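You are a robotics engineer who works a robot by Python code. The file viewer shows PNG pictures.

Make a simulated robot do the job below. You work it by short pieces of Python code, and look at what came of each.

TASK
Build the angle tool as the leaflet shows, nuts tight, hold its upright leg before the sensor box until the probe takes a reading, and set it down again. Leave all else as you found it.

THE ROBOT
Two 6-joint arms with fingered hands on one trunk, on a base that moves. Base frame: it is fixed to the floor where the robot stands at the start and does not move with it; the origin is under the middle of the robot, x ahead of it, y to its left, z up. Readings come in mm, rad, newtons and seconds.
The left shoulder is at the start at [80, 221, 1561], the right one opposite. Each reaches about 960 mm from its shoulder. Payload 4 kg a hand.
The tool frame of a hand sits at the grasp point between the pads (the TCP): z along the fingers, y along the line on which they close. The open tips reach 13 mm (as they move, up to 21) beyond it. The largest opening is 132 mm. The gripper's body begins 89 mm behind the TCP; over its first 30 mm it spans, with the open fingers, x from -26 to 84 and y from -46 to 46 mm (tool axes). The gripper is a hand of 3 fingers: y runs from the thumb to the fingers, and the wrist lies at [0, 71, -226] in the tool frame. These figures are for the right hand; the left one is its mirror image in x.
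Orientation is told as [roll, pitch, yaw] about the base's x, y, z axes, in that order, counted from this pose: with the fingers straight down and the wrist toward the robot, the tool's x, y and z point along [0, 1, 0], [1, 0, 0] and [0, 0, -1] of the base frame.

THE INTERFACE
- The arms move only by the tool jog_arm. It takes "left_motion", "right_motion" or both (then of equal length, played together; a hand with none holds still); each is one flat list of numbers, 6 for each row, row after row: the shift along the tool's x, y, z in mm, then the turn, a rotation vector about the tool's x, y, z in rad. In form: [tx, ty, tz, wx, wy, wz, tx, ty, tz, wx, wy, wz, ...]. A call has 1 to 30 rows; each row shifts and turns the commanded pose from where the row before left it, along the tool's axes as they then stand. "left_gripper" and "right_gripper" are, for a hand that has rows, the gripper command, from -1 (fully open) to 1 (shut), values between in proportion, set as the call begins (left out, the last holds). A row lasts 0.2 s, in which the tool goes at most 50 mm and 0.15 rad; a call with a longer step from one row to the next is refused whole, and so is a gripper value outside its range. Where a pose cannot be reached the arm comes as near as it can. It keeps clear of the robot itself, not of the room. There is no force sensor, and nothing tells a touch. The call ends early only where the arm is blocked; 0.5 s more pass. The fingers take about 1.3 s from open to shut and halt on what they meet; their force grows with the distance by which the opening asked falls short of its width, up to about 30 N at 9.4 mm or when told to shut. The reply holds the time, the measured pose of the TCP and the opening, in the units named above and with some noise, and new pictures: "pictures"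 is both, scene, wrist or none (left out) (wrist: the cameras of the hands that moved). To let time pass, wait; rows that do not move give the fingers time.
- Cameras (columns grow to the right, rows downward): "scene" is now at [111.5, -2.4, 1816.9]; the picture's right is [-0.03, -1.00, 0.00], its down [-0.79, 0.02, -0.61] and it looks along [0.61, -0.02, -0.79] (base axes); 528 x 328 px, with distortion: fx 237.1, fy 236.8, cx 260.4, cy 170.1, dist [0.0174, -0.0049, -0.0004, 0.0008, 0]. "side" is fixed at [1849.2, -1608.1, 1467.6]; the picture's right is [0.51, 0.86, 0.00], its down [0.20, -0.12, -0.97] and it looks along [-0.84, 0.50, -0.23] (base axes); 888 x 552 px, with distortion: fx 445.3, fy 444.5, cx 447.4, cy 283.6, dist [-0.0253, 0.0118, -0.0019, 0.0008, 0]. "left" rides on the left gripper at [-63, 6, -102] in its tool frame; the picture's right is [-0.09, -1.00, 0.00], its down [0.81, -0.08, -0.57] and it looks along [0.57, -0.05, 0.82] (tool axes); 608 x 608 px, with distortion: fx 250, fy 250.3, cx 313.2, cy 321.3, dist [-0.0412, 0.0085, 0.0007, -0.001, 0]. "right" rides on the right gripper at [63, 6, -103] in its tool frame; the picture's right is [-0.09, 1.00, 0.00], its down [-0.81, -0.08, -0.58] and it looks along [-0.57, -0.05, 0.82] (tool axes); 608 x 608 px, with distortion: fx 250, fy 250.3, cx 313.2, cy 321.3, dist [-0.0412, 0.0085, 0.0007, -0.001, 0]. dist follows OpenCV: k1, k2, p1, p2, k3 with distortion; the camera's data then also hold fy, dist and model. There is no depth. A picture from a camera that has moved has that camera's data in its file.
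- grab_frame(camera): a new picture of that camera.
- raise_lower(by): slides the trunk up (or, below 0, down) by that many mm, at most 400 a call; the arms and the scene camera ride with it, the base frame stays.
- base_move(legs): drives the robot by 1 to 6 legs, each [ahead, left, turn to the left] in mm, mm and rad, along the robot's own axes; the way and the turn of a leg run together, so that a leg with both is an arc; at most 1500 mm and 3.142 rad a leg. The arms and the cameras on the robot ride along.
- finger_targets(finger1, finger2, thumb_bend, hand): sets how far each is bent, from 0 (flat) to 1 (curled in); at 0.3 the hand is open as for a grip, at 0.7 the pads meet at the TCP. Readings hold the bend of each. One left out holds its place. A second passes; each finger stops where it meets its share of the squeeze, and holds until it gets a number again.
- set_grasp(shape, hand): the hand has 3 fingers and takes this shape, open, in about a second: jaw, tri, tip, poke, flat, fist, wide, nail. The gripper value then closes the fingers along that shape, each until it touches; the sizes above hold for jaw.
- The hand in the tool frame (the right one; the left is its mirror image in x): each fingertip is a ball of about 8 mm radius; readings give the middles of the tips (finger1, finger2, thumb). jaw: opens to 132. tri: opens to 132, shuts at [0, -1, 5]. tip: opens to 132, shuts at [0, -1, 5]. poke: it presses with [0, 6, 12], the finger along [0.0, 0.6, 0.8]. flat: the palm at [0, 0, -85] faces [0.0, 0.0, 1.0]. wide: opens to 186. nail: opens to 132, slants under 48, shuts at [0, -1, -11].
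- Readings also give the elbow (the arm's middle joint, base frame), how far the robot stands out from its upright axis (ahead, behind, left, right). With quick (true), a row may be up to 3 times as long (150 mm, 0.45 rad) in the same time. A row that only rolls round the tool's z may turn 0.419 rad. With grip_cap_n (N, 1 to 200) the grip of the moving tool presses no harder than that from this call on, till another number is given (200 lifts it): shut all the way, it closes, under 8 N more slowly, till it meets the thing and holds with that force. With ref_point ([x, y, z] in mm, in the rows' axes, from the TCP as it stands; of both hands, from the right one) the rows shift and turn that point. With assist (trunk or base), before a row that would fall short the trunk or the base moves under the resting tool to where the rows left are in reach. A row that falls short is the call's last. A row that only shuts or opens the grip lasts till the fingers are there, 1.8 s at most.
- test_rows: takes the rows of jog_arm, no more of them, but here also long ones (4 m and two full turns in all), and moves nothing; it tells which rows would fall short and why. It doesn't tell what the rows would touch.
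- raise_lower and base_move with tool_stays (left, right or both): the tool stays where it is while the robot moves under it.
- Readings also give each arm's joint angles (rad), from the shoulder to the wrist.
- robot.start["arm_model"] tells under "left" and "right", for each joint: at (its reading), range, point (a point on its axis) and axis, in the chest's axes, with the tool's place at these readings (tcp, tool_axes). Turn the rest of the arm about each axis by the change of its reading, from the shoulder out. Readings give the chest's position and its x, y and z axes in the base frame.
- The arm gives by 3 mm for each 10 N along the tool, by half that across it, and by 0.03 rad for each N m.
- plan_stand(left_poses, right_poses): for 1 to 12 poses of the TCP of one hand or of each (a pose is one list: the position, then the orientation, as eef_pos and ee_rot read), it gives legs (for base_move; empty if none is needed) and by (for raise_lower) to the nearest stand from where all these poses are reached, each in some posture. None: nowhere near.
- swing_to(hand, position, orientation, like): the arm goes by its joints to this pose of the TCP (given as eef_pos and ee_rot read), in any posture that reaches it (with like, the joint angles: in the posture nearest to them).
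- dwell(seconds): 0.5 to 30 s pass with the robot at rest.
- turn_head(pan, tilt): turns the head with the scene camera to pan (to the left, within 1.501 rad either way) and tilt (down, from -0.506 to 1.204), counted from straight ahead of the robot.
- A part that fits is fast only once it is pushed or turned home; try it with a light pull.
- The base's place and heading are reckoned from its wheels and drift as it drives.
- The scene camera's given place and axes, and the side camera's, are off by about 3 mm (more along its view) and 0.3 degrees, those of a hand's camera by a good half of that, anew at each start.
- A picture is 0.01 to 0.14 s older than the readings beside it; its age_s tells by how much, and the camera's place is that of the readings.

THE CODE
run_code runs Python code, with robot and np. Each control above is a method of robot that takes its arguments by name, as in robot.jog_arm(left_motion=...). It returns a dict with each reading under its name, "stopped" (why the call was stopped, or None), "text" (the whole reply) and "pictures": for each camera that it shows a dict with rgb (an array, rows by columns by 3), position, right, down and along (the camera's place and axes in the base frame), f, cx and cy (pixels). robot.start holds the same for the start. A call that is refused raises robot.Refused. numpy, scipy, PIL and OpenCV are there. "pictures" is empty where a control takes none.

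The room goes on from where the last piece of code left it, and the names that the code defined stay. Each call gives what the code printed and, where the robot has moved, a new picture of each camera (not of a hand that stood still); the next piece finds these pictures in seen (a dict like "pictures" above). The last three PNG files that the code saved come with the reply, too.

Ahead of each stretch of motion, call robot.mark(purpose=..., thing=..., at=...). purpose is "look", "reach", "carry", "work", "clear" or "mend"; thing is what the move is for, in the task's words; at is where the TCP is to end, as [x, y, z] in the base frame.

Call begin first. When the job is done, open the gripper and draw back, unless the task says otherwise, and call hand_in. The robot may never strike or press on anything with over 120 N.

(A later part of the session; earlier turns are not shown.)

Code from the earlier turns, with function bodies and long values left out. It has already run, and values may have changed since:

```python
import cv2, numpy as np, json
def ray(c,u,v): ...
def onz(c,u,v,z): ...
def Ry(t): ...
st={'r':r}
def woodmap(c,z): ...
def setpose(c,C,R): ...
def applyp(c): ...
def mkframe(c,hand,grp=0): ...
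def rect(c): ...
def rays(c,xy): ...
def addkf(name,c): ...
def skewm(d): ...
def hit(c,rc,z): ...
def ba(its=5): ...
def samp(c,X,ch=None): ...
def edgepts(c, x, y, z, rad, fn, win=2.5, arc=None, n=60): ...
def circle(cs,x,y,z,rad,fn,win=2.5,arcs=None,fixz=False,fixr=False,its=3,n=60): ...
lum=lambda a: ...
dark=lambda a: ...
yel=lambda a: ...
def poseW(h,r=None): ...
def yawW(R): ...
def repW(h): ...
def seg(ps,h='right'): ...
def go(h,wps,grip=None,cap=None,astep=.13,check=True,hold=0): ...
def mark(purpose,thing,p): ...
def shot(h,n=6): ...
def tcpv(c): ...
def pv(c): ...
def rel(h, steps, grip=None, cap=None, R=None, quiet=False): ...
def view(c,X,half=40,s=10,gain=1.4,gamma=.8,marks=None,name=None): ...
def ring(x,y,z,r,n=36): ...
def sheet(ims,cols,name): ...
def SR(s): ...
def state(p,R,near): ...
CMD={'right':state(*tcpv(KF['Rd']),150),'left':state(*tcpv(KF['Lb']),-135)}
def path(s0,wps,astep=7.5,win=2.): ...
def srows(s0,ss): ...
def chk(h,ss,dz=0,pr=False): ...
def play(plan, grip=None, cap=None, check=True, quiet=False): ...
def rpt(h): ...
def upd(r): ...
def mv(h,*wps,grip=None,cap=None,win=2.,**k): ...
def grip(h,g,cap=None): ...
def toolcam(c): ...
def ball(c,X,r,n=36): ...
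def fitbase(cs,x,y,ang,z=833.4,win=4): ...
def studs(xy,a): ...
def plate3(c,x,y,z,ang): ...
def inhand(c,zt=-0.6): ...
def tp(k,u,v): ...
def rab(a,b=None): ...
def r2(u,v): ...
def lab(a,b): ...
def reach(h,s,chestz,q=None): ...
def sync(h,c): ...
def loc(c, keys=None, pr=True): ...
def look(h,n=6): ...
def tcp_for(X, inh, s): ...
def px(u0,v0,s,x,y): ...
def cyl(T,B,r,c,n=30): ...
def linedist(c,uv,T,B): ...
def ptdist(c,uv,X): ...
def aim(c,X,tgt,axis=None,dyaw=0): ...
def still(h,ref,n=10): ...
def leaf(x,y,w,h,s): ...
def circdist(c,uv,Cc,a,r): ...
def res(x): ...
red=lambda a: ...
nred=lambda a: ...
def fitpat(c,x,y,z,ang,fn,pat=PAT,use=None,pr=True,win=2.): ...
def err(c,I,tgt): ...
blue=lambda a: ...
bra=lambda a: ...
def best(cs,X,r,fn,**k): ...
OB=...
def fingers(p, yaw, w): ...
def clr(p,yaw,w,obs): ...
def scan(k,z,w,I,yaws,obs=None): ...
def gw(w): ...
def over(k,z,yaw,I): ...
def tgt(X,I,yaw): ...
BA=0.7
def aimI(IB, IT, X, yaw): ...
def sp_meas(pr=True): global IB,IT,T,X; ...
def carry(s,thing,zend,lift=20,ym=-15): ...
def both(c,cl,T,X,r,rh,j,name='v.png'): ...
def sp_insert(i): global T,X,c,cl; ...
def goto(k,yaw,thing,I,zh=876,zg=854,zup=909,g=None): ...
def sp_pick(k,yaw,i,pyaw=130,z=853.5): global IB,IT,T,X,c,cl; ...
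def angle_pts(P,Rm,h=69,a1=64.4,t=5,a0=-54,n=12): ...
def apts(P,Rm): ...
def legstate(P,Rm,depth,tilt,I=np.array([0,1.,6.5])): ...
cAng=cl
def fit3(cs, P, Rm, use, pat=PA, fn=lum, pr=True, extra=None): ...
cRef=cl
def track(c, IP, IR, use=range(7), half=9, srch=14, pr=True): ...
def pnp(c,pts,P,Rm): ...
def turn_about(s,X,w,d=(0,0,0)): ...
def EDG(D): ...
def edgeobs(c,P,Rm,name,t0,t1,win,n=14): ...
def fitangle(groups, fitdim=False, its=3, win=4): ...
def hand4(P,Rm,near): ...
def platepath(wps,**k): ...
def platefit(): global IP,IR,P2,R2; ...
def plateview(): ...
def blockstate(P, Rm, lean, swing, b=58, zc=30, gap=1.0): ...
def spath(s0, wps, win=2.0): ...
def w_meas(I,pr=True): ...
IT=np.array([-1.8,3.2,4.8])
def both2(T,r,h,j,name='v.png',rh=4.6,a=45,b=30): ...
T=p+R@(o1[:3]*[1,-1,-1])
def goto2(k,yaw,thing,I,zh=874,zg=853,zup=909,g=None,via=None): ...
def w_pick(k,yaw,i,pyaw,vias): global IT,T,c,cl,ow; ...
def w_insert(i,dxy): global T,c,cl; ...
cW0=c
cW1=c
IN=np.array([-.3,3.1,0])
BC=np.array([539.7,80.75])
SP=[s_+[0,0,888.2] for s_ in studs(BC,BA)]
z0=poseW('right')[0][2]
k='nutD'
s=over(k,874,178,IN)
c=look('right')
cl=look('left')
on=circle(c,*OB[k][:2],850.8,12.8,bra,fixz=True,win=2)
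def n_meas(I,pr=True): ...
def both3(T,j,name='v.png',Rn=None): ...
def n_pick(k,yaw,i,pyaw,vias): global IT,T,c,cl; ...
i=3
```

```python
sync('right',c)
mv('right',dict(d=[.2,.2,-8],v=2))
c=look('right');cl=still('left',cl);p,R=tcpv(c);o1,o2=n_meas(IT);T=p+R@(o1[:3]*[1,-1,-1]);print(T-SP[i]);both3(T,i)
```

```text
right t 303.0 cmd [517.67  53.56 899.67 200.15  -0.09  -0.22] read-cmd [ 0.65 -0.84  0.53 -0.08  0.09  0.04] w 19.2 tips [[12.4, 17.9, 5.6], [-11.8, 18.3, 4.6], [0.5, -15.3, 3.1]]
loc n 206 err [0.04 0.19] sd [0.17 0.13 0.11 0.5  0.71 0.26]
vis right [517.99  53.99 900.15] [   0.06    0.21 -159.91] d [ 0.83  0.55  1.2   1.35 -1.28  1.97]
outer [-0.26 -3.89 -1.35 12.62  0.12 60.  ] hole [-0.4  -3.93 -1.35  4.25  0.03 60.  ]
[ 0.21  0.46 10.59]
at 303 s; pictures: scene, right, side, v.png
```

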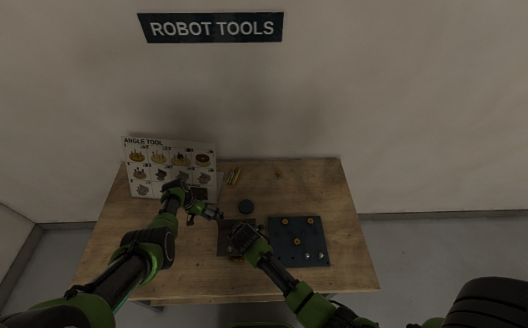

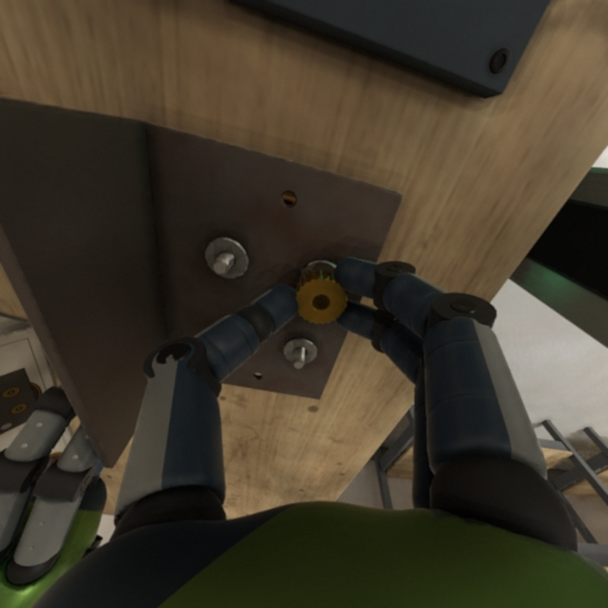

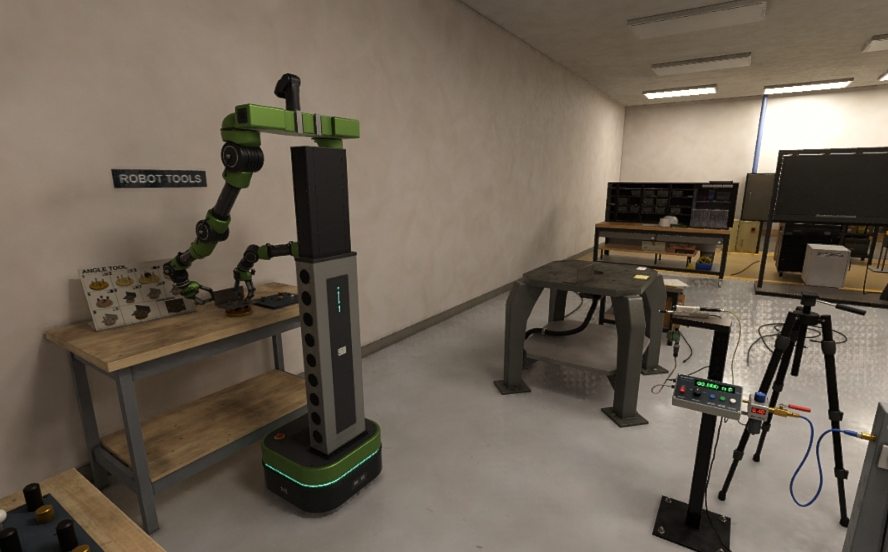

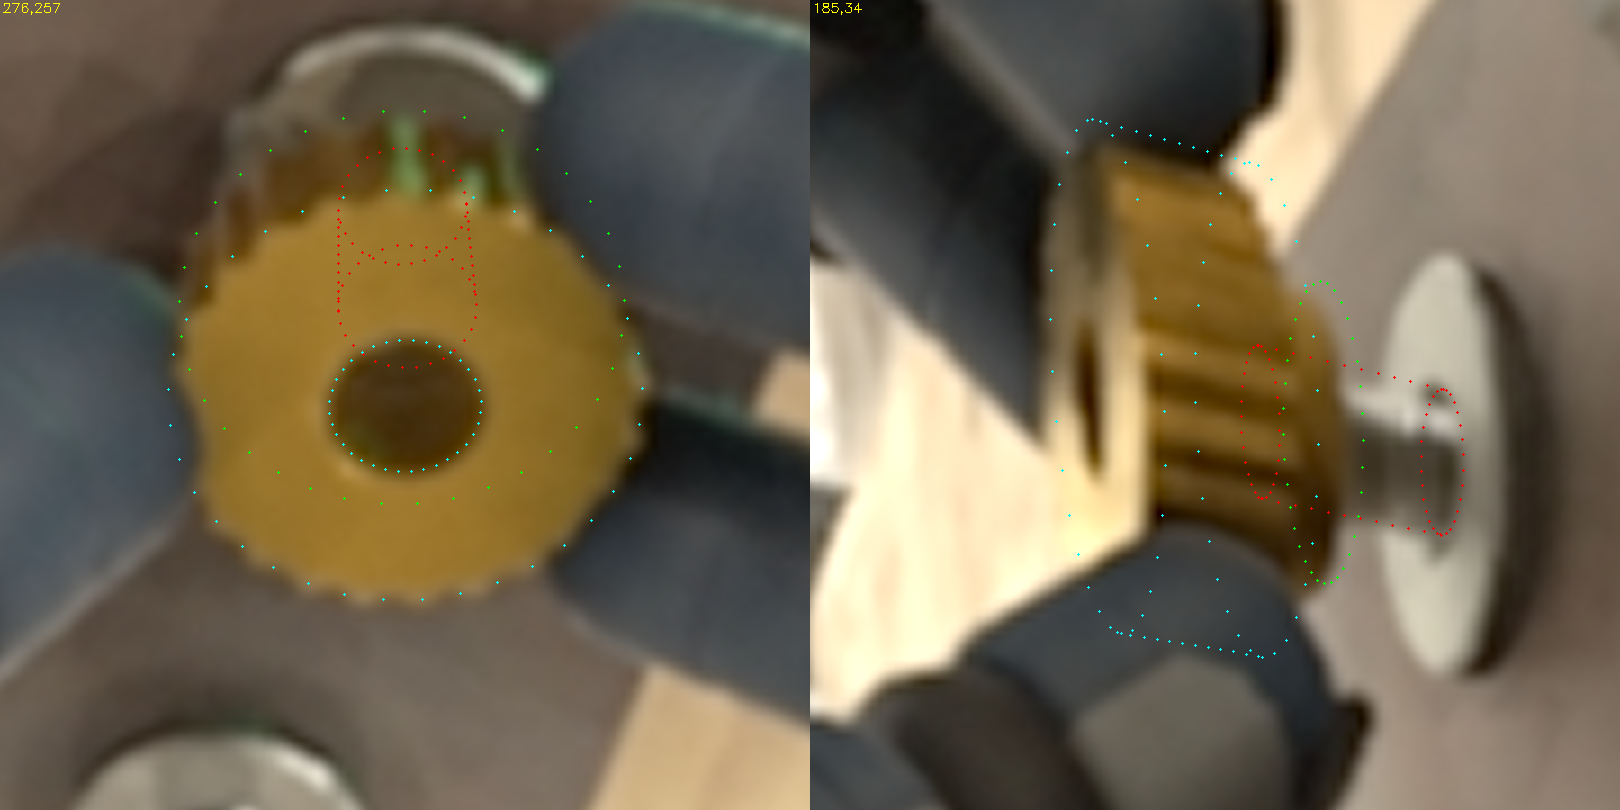

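```python
mv('right',dict(d=[0,-.2,-4],v=1.5))
c=look('right');cl=still('left',cl);p,R=tcpv(c);o1,o2=n_meas(IT);T=p+R@(o1[:3]*[1,-1,-1]);print(T-SP[i]);both3(T,i)
```

```text
right t 304.0 cmd [517.67  53.36 895.67 200.15  -0.09  -0.22] read-cmd [ 0.74 -0.69 -1.27 -0.08  0.09  0.04] w 18.9 tips [[12.4, 17.9, 5.6], [-12.4, 16.1, 5.3], [-0.2, -16.8, 4.6]]
loc n 200 err [0.04 0.18] sd [0.16 0.12 0.11 0.48 0.69 0.26]
vis right [517.5   53.75 895.19] [   0.12    0.16 -159.92] d [ 0.37  1.03 -1.29 -0.92 -1.76  2.08]
outer [-0.13 -3.6  -1.35 12.62  0.11 60.  ] hole [-0.28 -3.56 -1.35  4.23  0.02 60.  ]
[0.03 0.2  5.64]
at 304 s; pictures: scene, right, side, v.png
```

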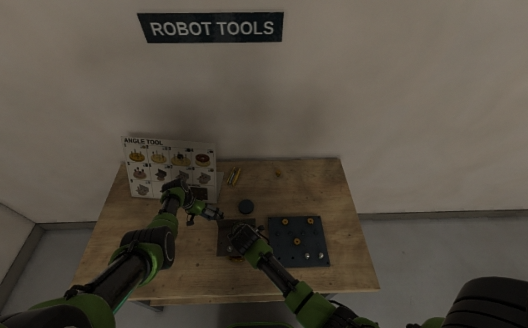

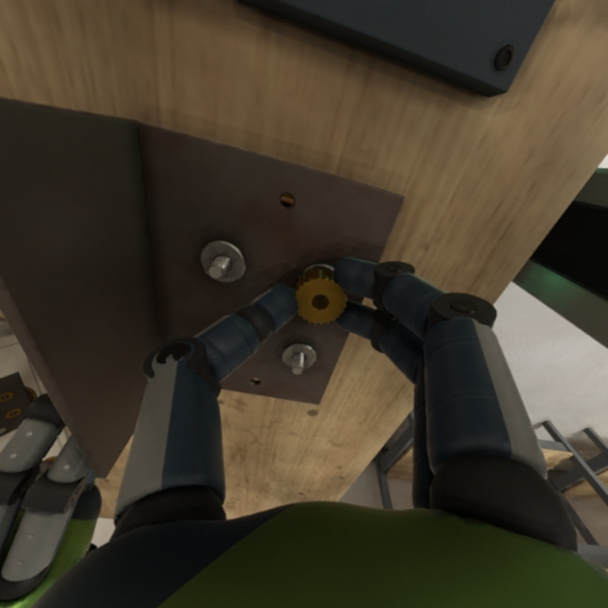

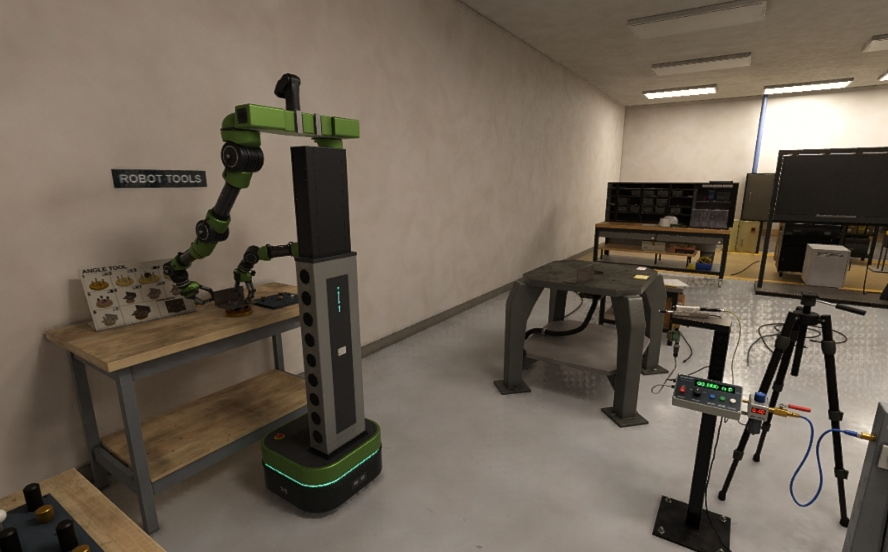

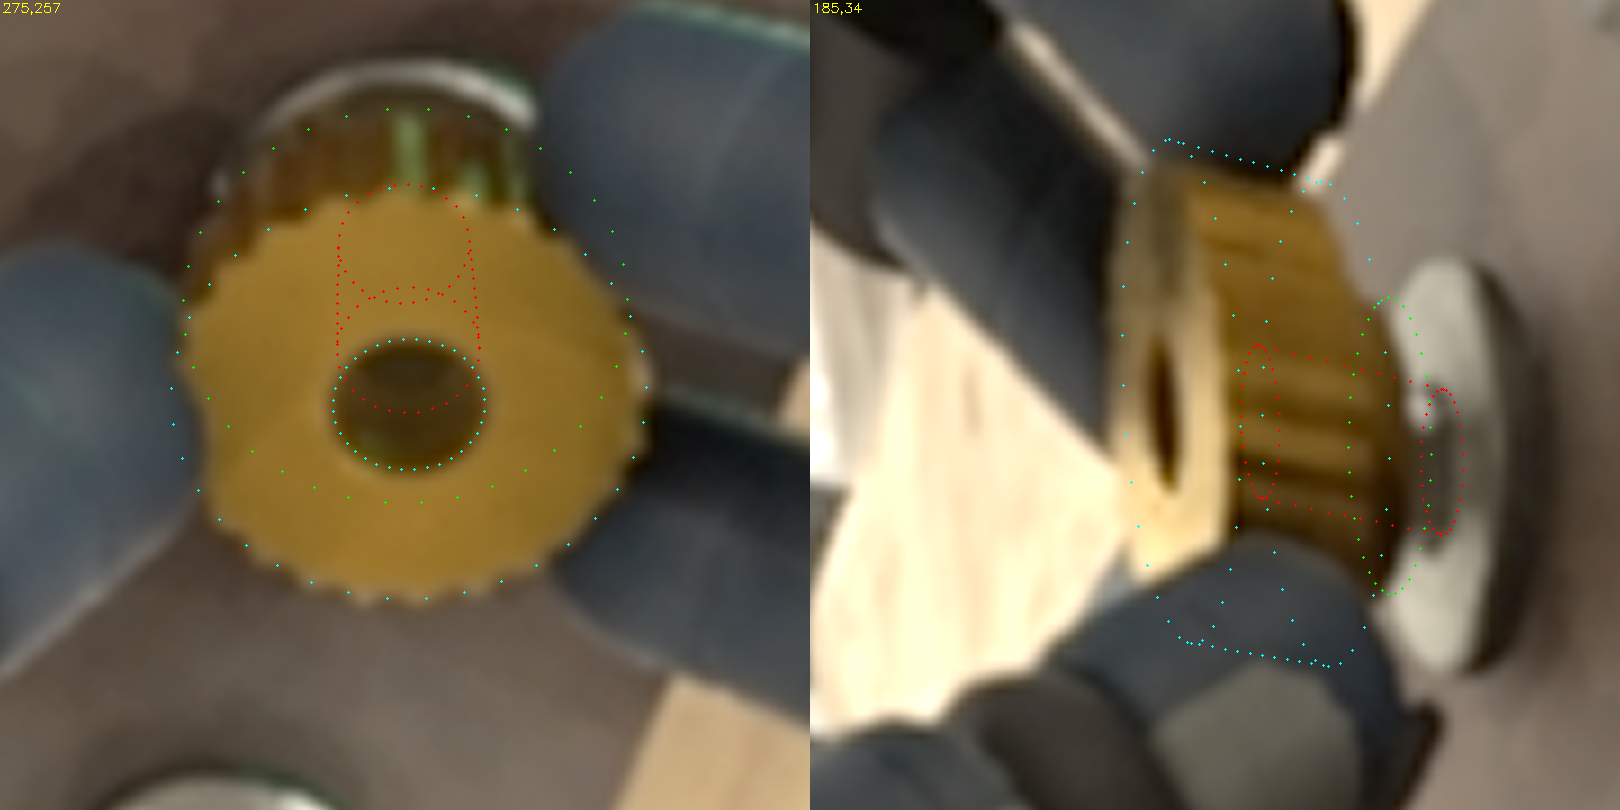

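```python
mv('right',dict(d=[0,0,-4.5],v=1.5))
c=look('right');cl=still('left',cl);p,R=tcpv(c);o1,o2=n_meas(IT);T=p+R@(o1[:3]*[1,-1,-1]);print(T-SP[i]);both3(T,i)
```

```text
right t 305.2 cmd [517.67  53.36 891.17 200.15  -0.09  -0.22] read-cmd [-0.14 -0.44  1.53 -0.08  0.13 -0.07] w 19.6 tips [[12.4, 17.9, 5.6], [-12.3, 17.5, 3.4], [-0.4, -15.9, 3.2]]
loc n 196 err [0.04 0.16] sd [0.16 0.12 0.11 0.48 0.68 0.25]
vis right [517.64  54.05 893.93] [   0.07    0.26 -159.92] d [0.04 0.55 0.28 0.01 0.01 1.55]
outer [-0.68 -3.82 -1.35 12.81  0.1  60.  ] hole [-0.85 -3.75 -1.35  4.29  0.02 60.  ]
[-0.22  0.94  4.37]
at 305 s; pictures: scene, side, v.png
```

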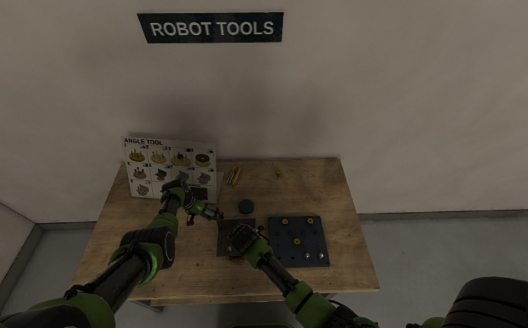

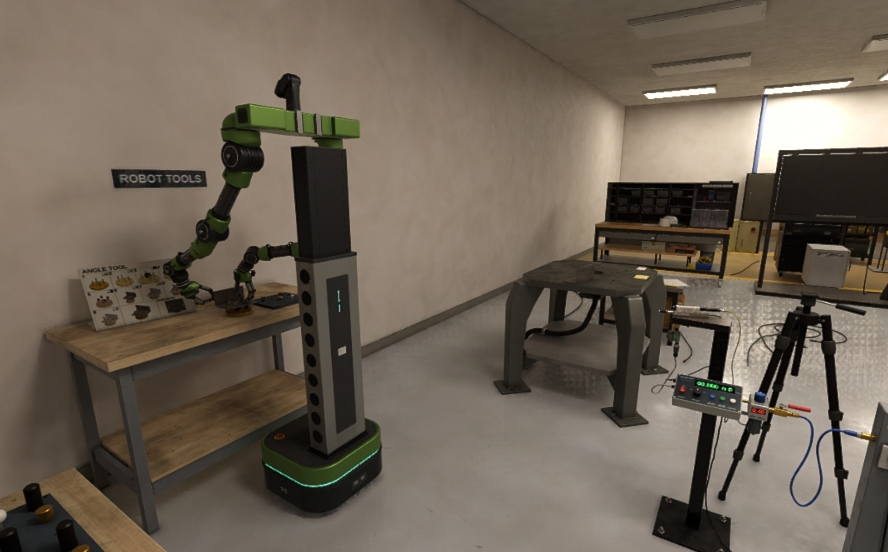

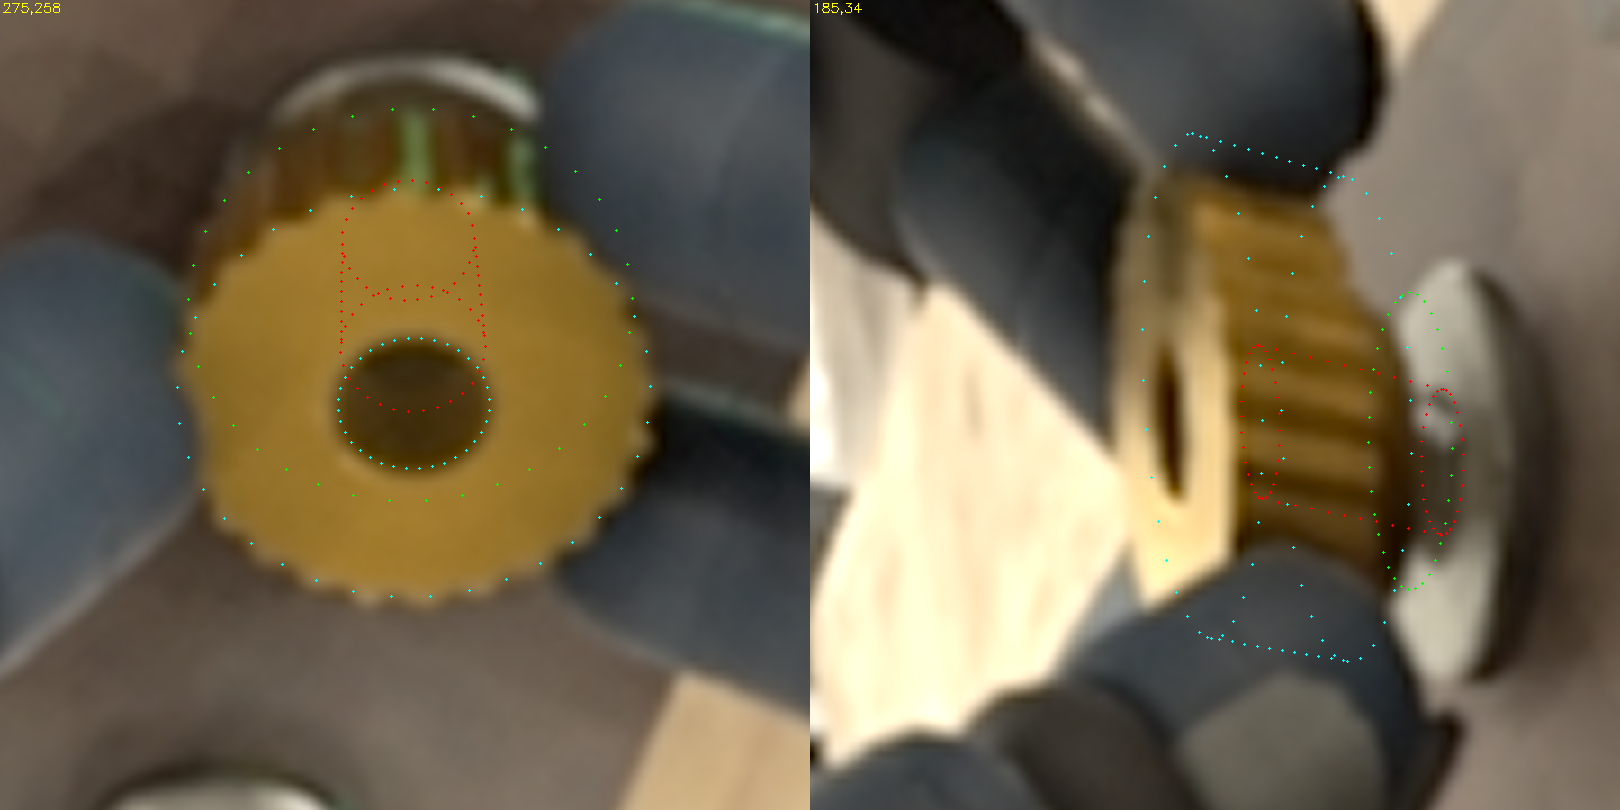

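```python
def turnpath(s0,I,dyaw,dz=0,step=12,dxy=(0,0),win=2.):
    X0=s0[:3]+SR(s0)@I;out=[]
    for q in path(np.zeros(6),[dict(p=[*dxy,dz,dyaw],a=step)],win=win):
        s=s0.copy();s[3]+=q[3];s[:3]=X0+q[:3]-SR(s)@I;out.append(s)
    return out
def qplay(h,ss,g=None,cap=None,check=True):
    if check and chk(h,ss)>4: raise Exception('reach')
    kw={}
    if g is not None: kw[h+'_gripper']=float(g)
    if cap is not None: kw['grip_cap_n']=cap
    for i_ in range(0,len(ss),30):
        r=upd(robot.jog_arm(**{h+'_motion':srows(CMD[h],ss[i_:i_+30])},quick=True,**kw));kw={};CMD[h]=ss[i_:i_+30][-1].copy()
        if r['stopped']: break
    rpt(h);return r
CMD['right'][4:]=0
clN0=cl;cN0=c
IA=np.array([-.3,3.7,0])
mark('work','knurled nut',CMD['right'][:3])
qplay('right',turnpath(CMD['right'],IA,-180,0,12))
c=look('right');cl=still('left',cl);p,R=tcpv(c);o1,o2=n_meas(IT);T=p+R@(o1[:3]*[1,-1,-1]);print(T-SP[i]);both3(T,i)
```

```text
right t 309.2 cmd [510.52  51.38 891.17  20.15   0.     0.  ] read-cmd [ 1.17 -0.63  1.13  0.18 -0.29 -0.54] w 19.3 tips [[12.4, 17.9, 5.6], [-11.9, 17.3, 4.7], [-0.4, -15.9, 3.2]]
loc n 96 err [0.03 0.1 ] sd [0.36 0.39 0.29 1.91 2.05 1.05]
vis right [510.22  51.02 892.94] [-0.3  -0.33 20.38] d [-0.41 -0.25  0.55  0.76  0.76  1.39]
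outer [-1.53 -4.33 -1.35 12.85  0.11 60.  ] hole [-1.65 -4.23 -1.35  4.25  0.04 60.  ]
[ 0.78 -1.35  3.43]
at 309 s; pictures: scene, right, side, v.png
```

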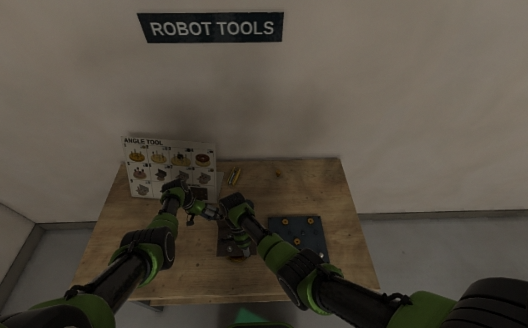

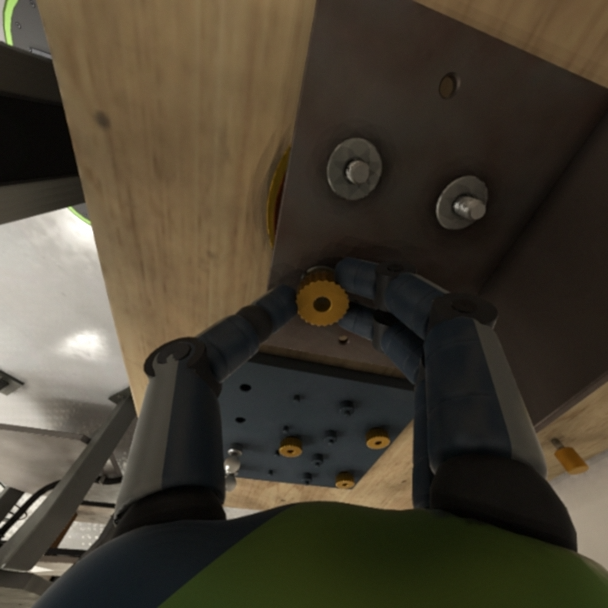

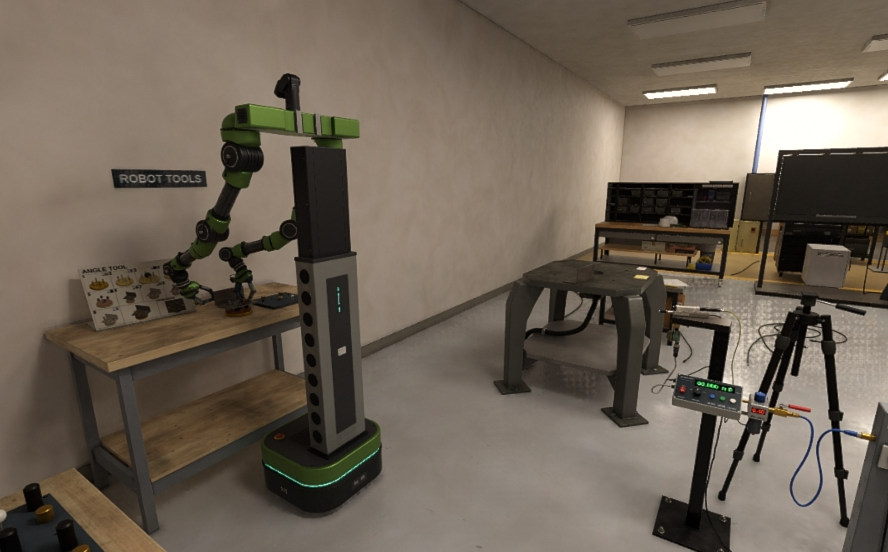

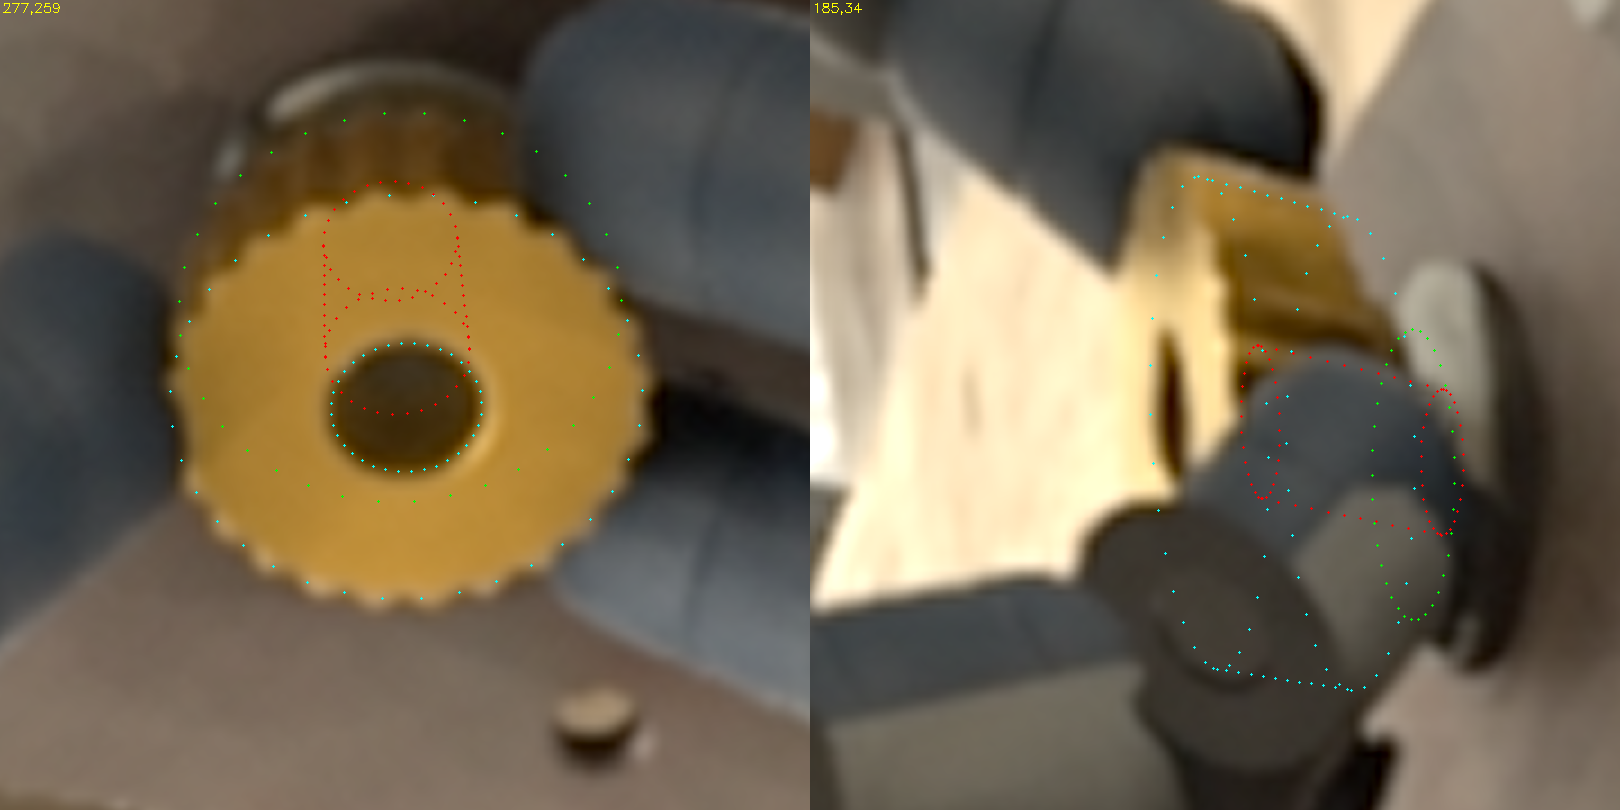

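```python
clN1=cl
qplay('right',turnpath(CMD['right'],IA,-125,0,12))
c=look('right');cl=still('left',cl);p,R=tcpv(c);o1,o2=n_meas(IT);T=p+R@(o1[:3]*[1,-1,-1]);print(T-SP[i]);both3(T,i)
sheet([view(c_,SP[i]+[0,0,-2],half=40,s=7,gain=2,gamma=.7,marks=[ring(*SP[i][:2],894,12.8),ring(*SP[i][:2],875,11.6)]) for c_ in (clN0,clN1,cl)],3,'b.png')
```

```text
right t 312.2 cmd [ 515.33   55.87  891.17 -104.85    0.      0.  ] read-cmd [ 1.25 -0.5   1.13  0.16  0.26 -0.13] w 18.6 tips [[12.4, 17.9, 5.6], [-11.9, 17.3, 4.7], [-0.4, -15.9, 3.2]]
loc n 321 err [0.05 0.08] sd [0.15 0.1  0.1  0.25 0.49 0.3 ]
vis right [515.27  56.39 892.7 ] [   0.1     0.22 -104.55] d [ 0.49  1.04  0.18 -0.67 -0.81  0.64]
outer [-0.96 -4.45 -1.35 12.79  0.12 60.  ] hole [-1.19 -4.34 -1.35  4.34  0.02 60.  ]
[-0.82 -0.11  3.14]
at 312 s; pictures: scene, right, side, v.png, b.png
```

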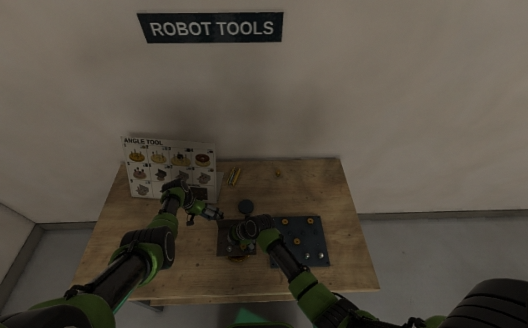

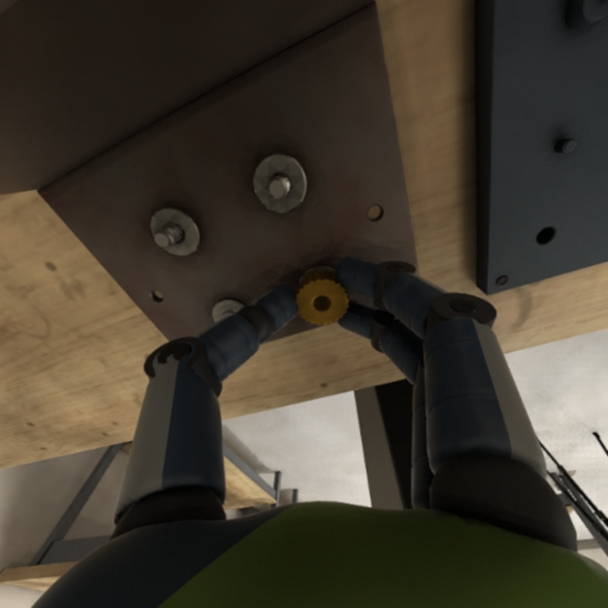

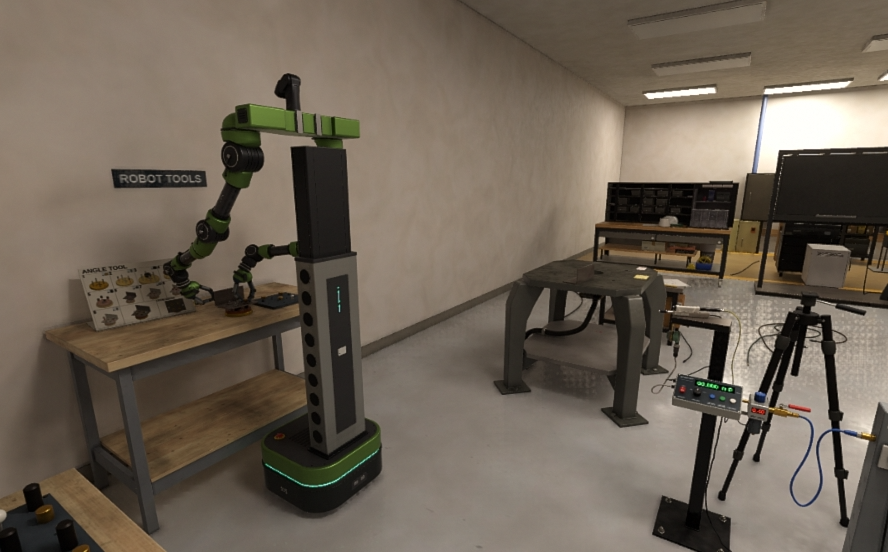

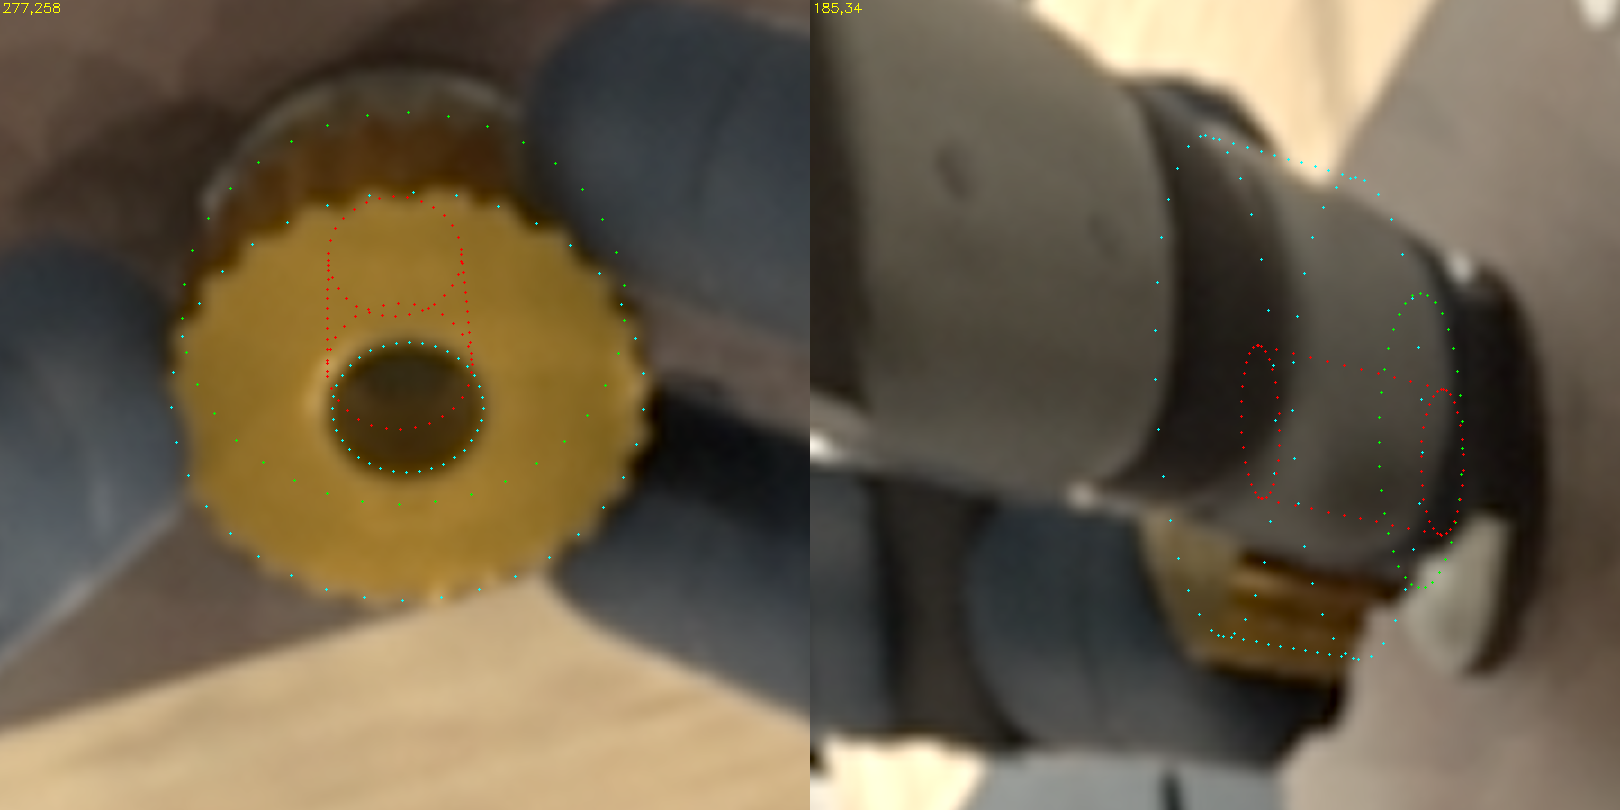

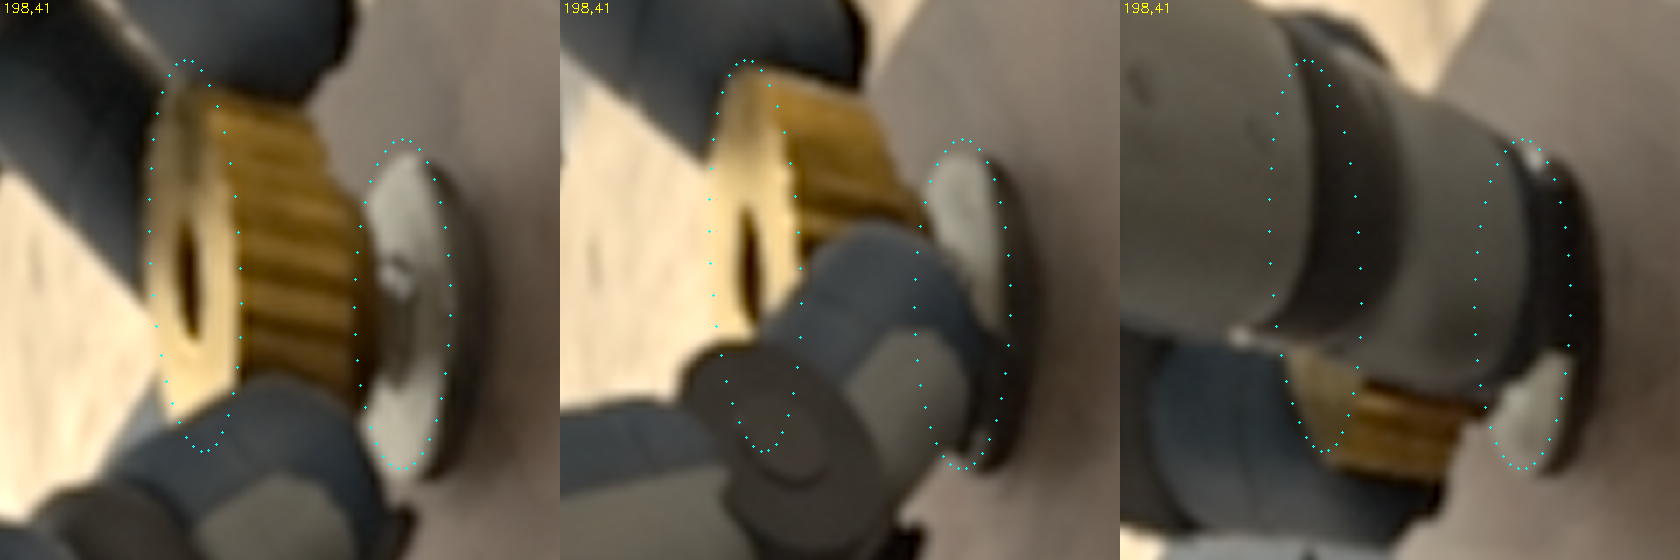

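```python
clN2=cl
grip('right',gw(32))
qplay('right',turnpath(CMD['right'],np.array([-.3,3.0,0]),305,1.0,18))
c=look('right');cl=still('left',cl);p,R=tcpv(c)
on=circle(c,*SP[i][:2],893.5,12.8,bra,fixz=True,win=2.5);print(on,circle(c,*on[:3],4.2,lum,fixz=True,win=1.5));both3(on[:3],i)
sheet([view(c_,SP[i]+[0,0,-2],half=40,s=10,gain=2,gamma=.7,marks=[ring(*SP[i][:2],894,12.8),ring(*SP[i][:2],875,11.6)]) for c_ in (clN0,cl)],3,'b.png')
```

```text
right t 313.4 cmd [ 515.33   55.87  891.17 -104.85    0.      0.  ] read-cmd [ 0.26  0.83 -0.37  0.16  0.26 -0.13] w 30.3 tips [[13.0, 24.2, 6.1], [-11.7, 24.7, 5.0], [0.6, -25.4, 4.4]]
right t 317.9 cmd [517.19  53.8  892.17 200.15   0.     0.  ] read-cmd [ 0.59  0.24  0.03 -0.08  0.06 -0.34] w 30.3 tips [[13.0, 24.2, 6.1], [-11.7, 24.7, 5.0], [0.6, -25.4, 4.4]]
loc n 201 err [0.04 0.16] sd [0.15 0.13 0.12 0.53 0.61 0.28]
vis right [516.8   54.87 892.52] [   0.09    0.37 -159.83] d [-0.33 -0.09  0.07 -0.27 -0.14  2.73]
[514.25  52.32 893.5   12.59   0.06  60.  ] [514.18  52.52 893.5    4.22   0.02  60.  ]
at 318 s; pictures: scene, right, side, v.png
```

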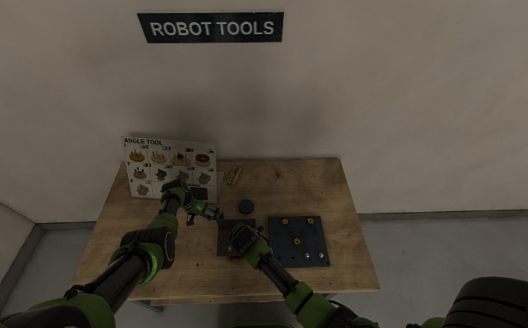

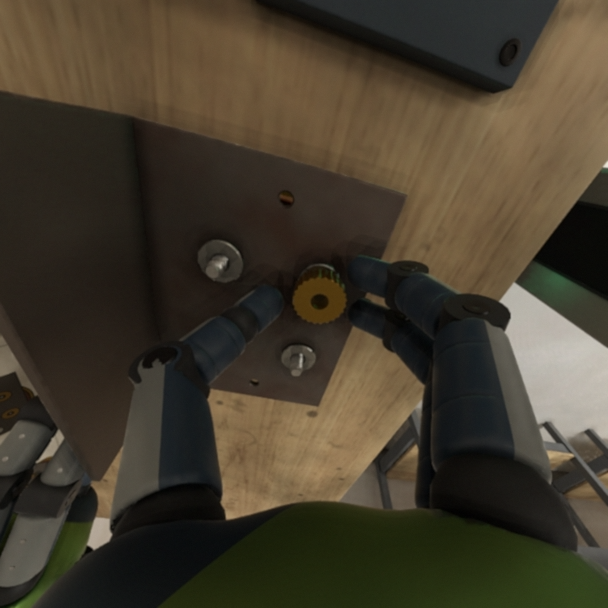

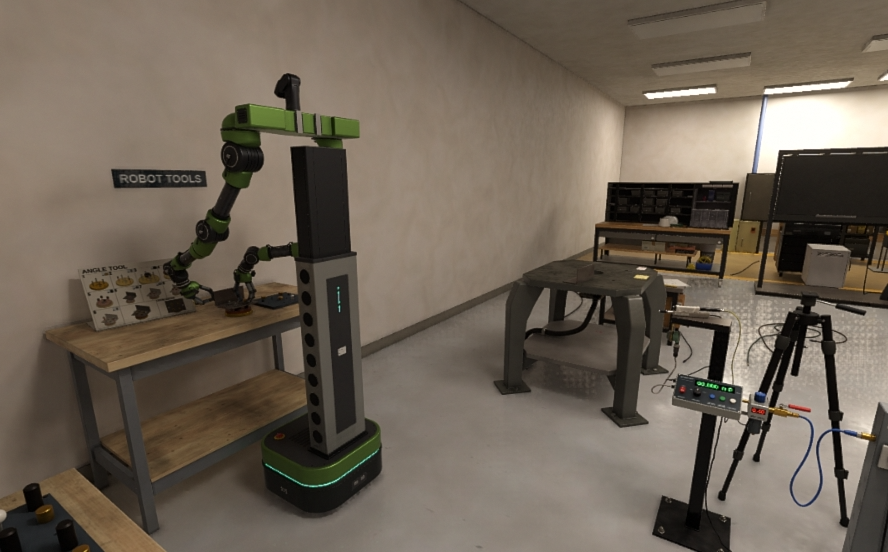

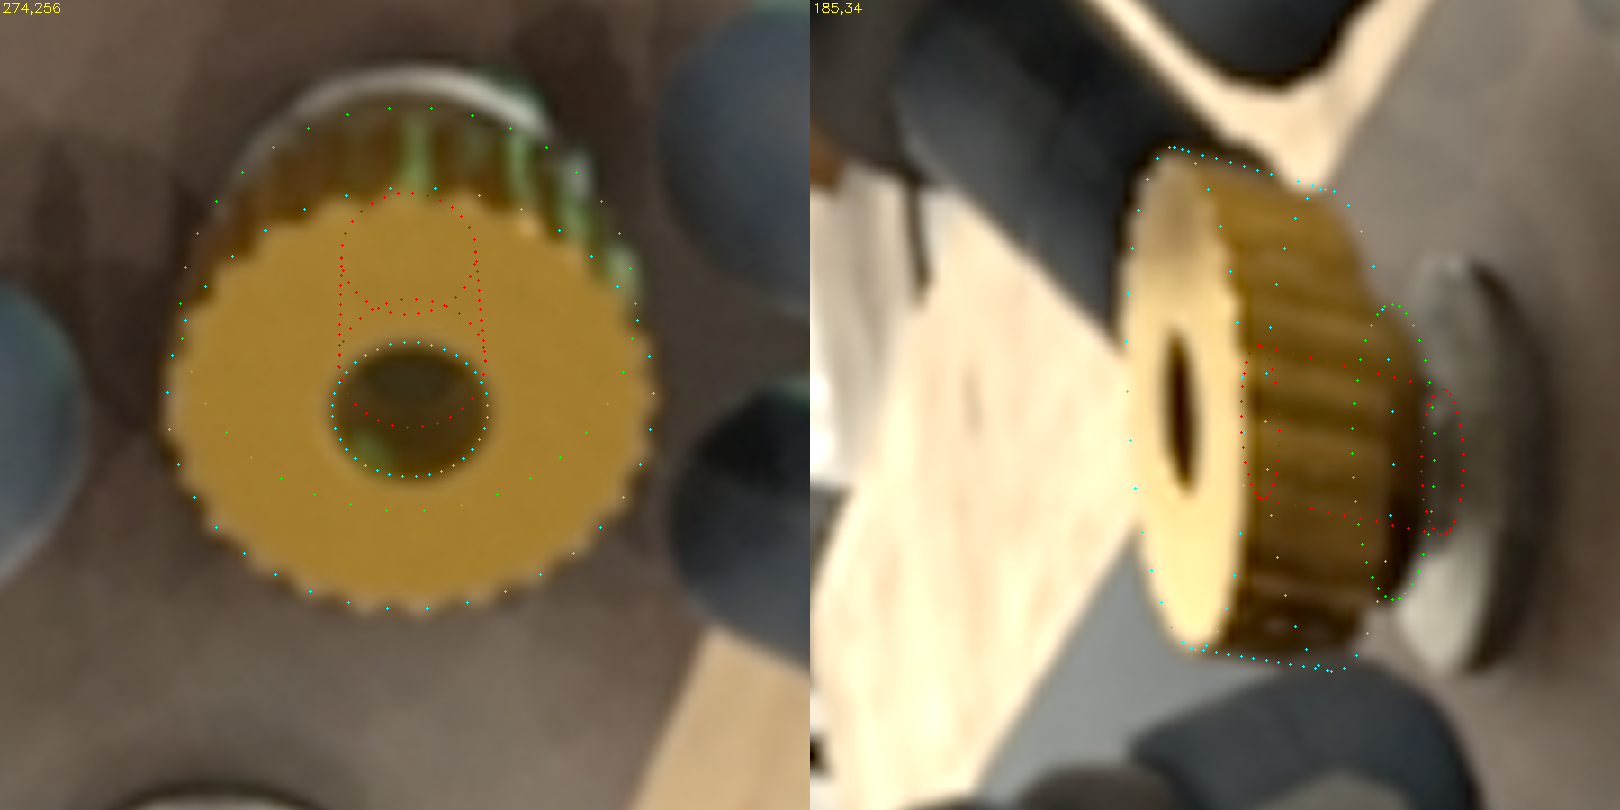

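```python
clN3=cl;NZ=893.3;NC=np.array([514.2,52.6])
ITH=np.array([-.3,-74.2,5.6])
sync('right',c)
def thumbstate(ang,rad,z,yaw): return tgt([NC[0]+rad*np.cos(np.radians(ang)),NC[1]+rad*np.sin(np.radians(ang)),z],ITH,yaw)
s=thumbstate(10,26,888.5,190);print(s)
mark('work','knurled nut',s[:3])
s0=CMD['right'].copy()
pr_=path(s0,[dict(d=[0,0,18],v=18),dict(p=s+[0,0,16,0,0,0],v=12),dict(p=s,v=10)])
play({'right':pr_[:2]},quiet=True) if False else None
print(chk('right',pr_,pr=True))
```

```text
[466.78  43.93 894.1  190.     0.     0.  ]
[516.8   54.87 897.15 200.17   0.05  -0.38] [-0.71  0.04  1.46 -0.3  -0.84 -2.66] 0.0
[513.89  54.23 905.69 199.58   0.05  -0.36] [-0.71  0.03  1.49 -0.31 -0.87 -2.66] 0.0
[505.51  52.4  910.41 197.87   0.04  -0.29] [-0.73  0.01  1.53 -0.34 -0.9  -2.61] 0.0
[494.02  49.89 910.33 195.54   0.03  -0.21] [-0.75 -0.02  1.56 -0.38 -0.93 -2.53] 0.0
[482.52  47.38 910.23 193.2    0.02  -0.12] [-0.77 -0.04  1.58 -0.41 -0.96 -2.46] 0.0
[472.3   45.14 909.06 191.12   0.01  -0.04] [-0.79 -0.06  1.6  -0.45 -0.98 -2.4 ] 0.0
[467.26  44.04 903.5  190.1    0.    -0.  ] [-0.8  -0.06  1.59 -0.47 -0.98 -2.36] 0.0
[466.78  43.93 896.67 190.     0.     0.  ] [-0.8  -0.06  1.57 -0.48 -0.96 -2.35] 0.0
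[466.78  43.93 894.1  190.     0.     0.  ] [-0.8  -0.06  1.56 -0.48 -0.96 -2.34] 0.0
0.012886176030719902
at 318 s; pictures: none, as the robot has not moved
```

```python
play({'right':pr_},{'right':-1},200)
c=look('right');cl=still('left',cl);p,R=tcpv(c);Th=p+R@ITH;print(Th)
def both4(Th,j,name='v.png'):
    T=np.r_[NC,NZ]
    sheet([view(c,(T+Th)/2,half=50,s=8,gain=2,gamma=.7,marks=[ring(*T,4.1),ring(*T,12.8),(ball(c,Th,8.5),(255,0,0))]),view(cl,(T+Th)/2+[0,0,8],half=80,s=5,gain=2.2,gamma=.7,marks=[cyl(T,T-[0,0,8.7],12.8,cl),(ball(cl,Th,8.5),(255,0,0))])],2,name)
both4(Th,i)
```

```text
right t 320.1 cmd [466.78  43.93 894.1  190.     0.     0.  ] read-cmd [ 0.48 -1.08 -0.6  -0.18 -0.14  0.15] w 131.5 tips [[11.8, 74.2, 5.1], [-11.8, 73.8, 5.1], [-0.1, -75.9, 3.5]]
loc n 292 err [0.03 0.08] sd [0.13 0.08 0.08 0.34 0.55 0.23]
vis right [466.45  43.13 894.48] [   0.19   -0.08 -170.13] d [ 1.22 -0.84 -0.01  0.19  1.76  2.37]
[539.5   56.13 888.78]
at 320 s; pictures: scene, right, side, v.png
```

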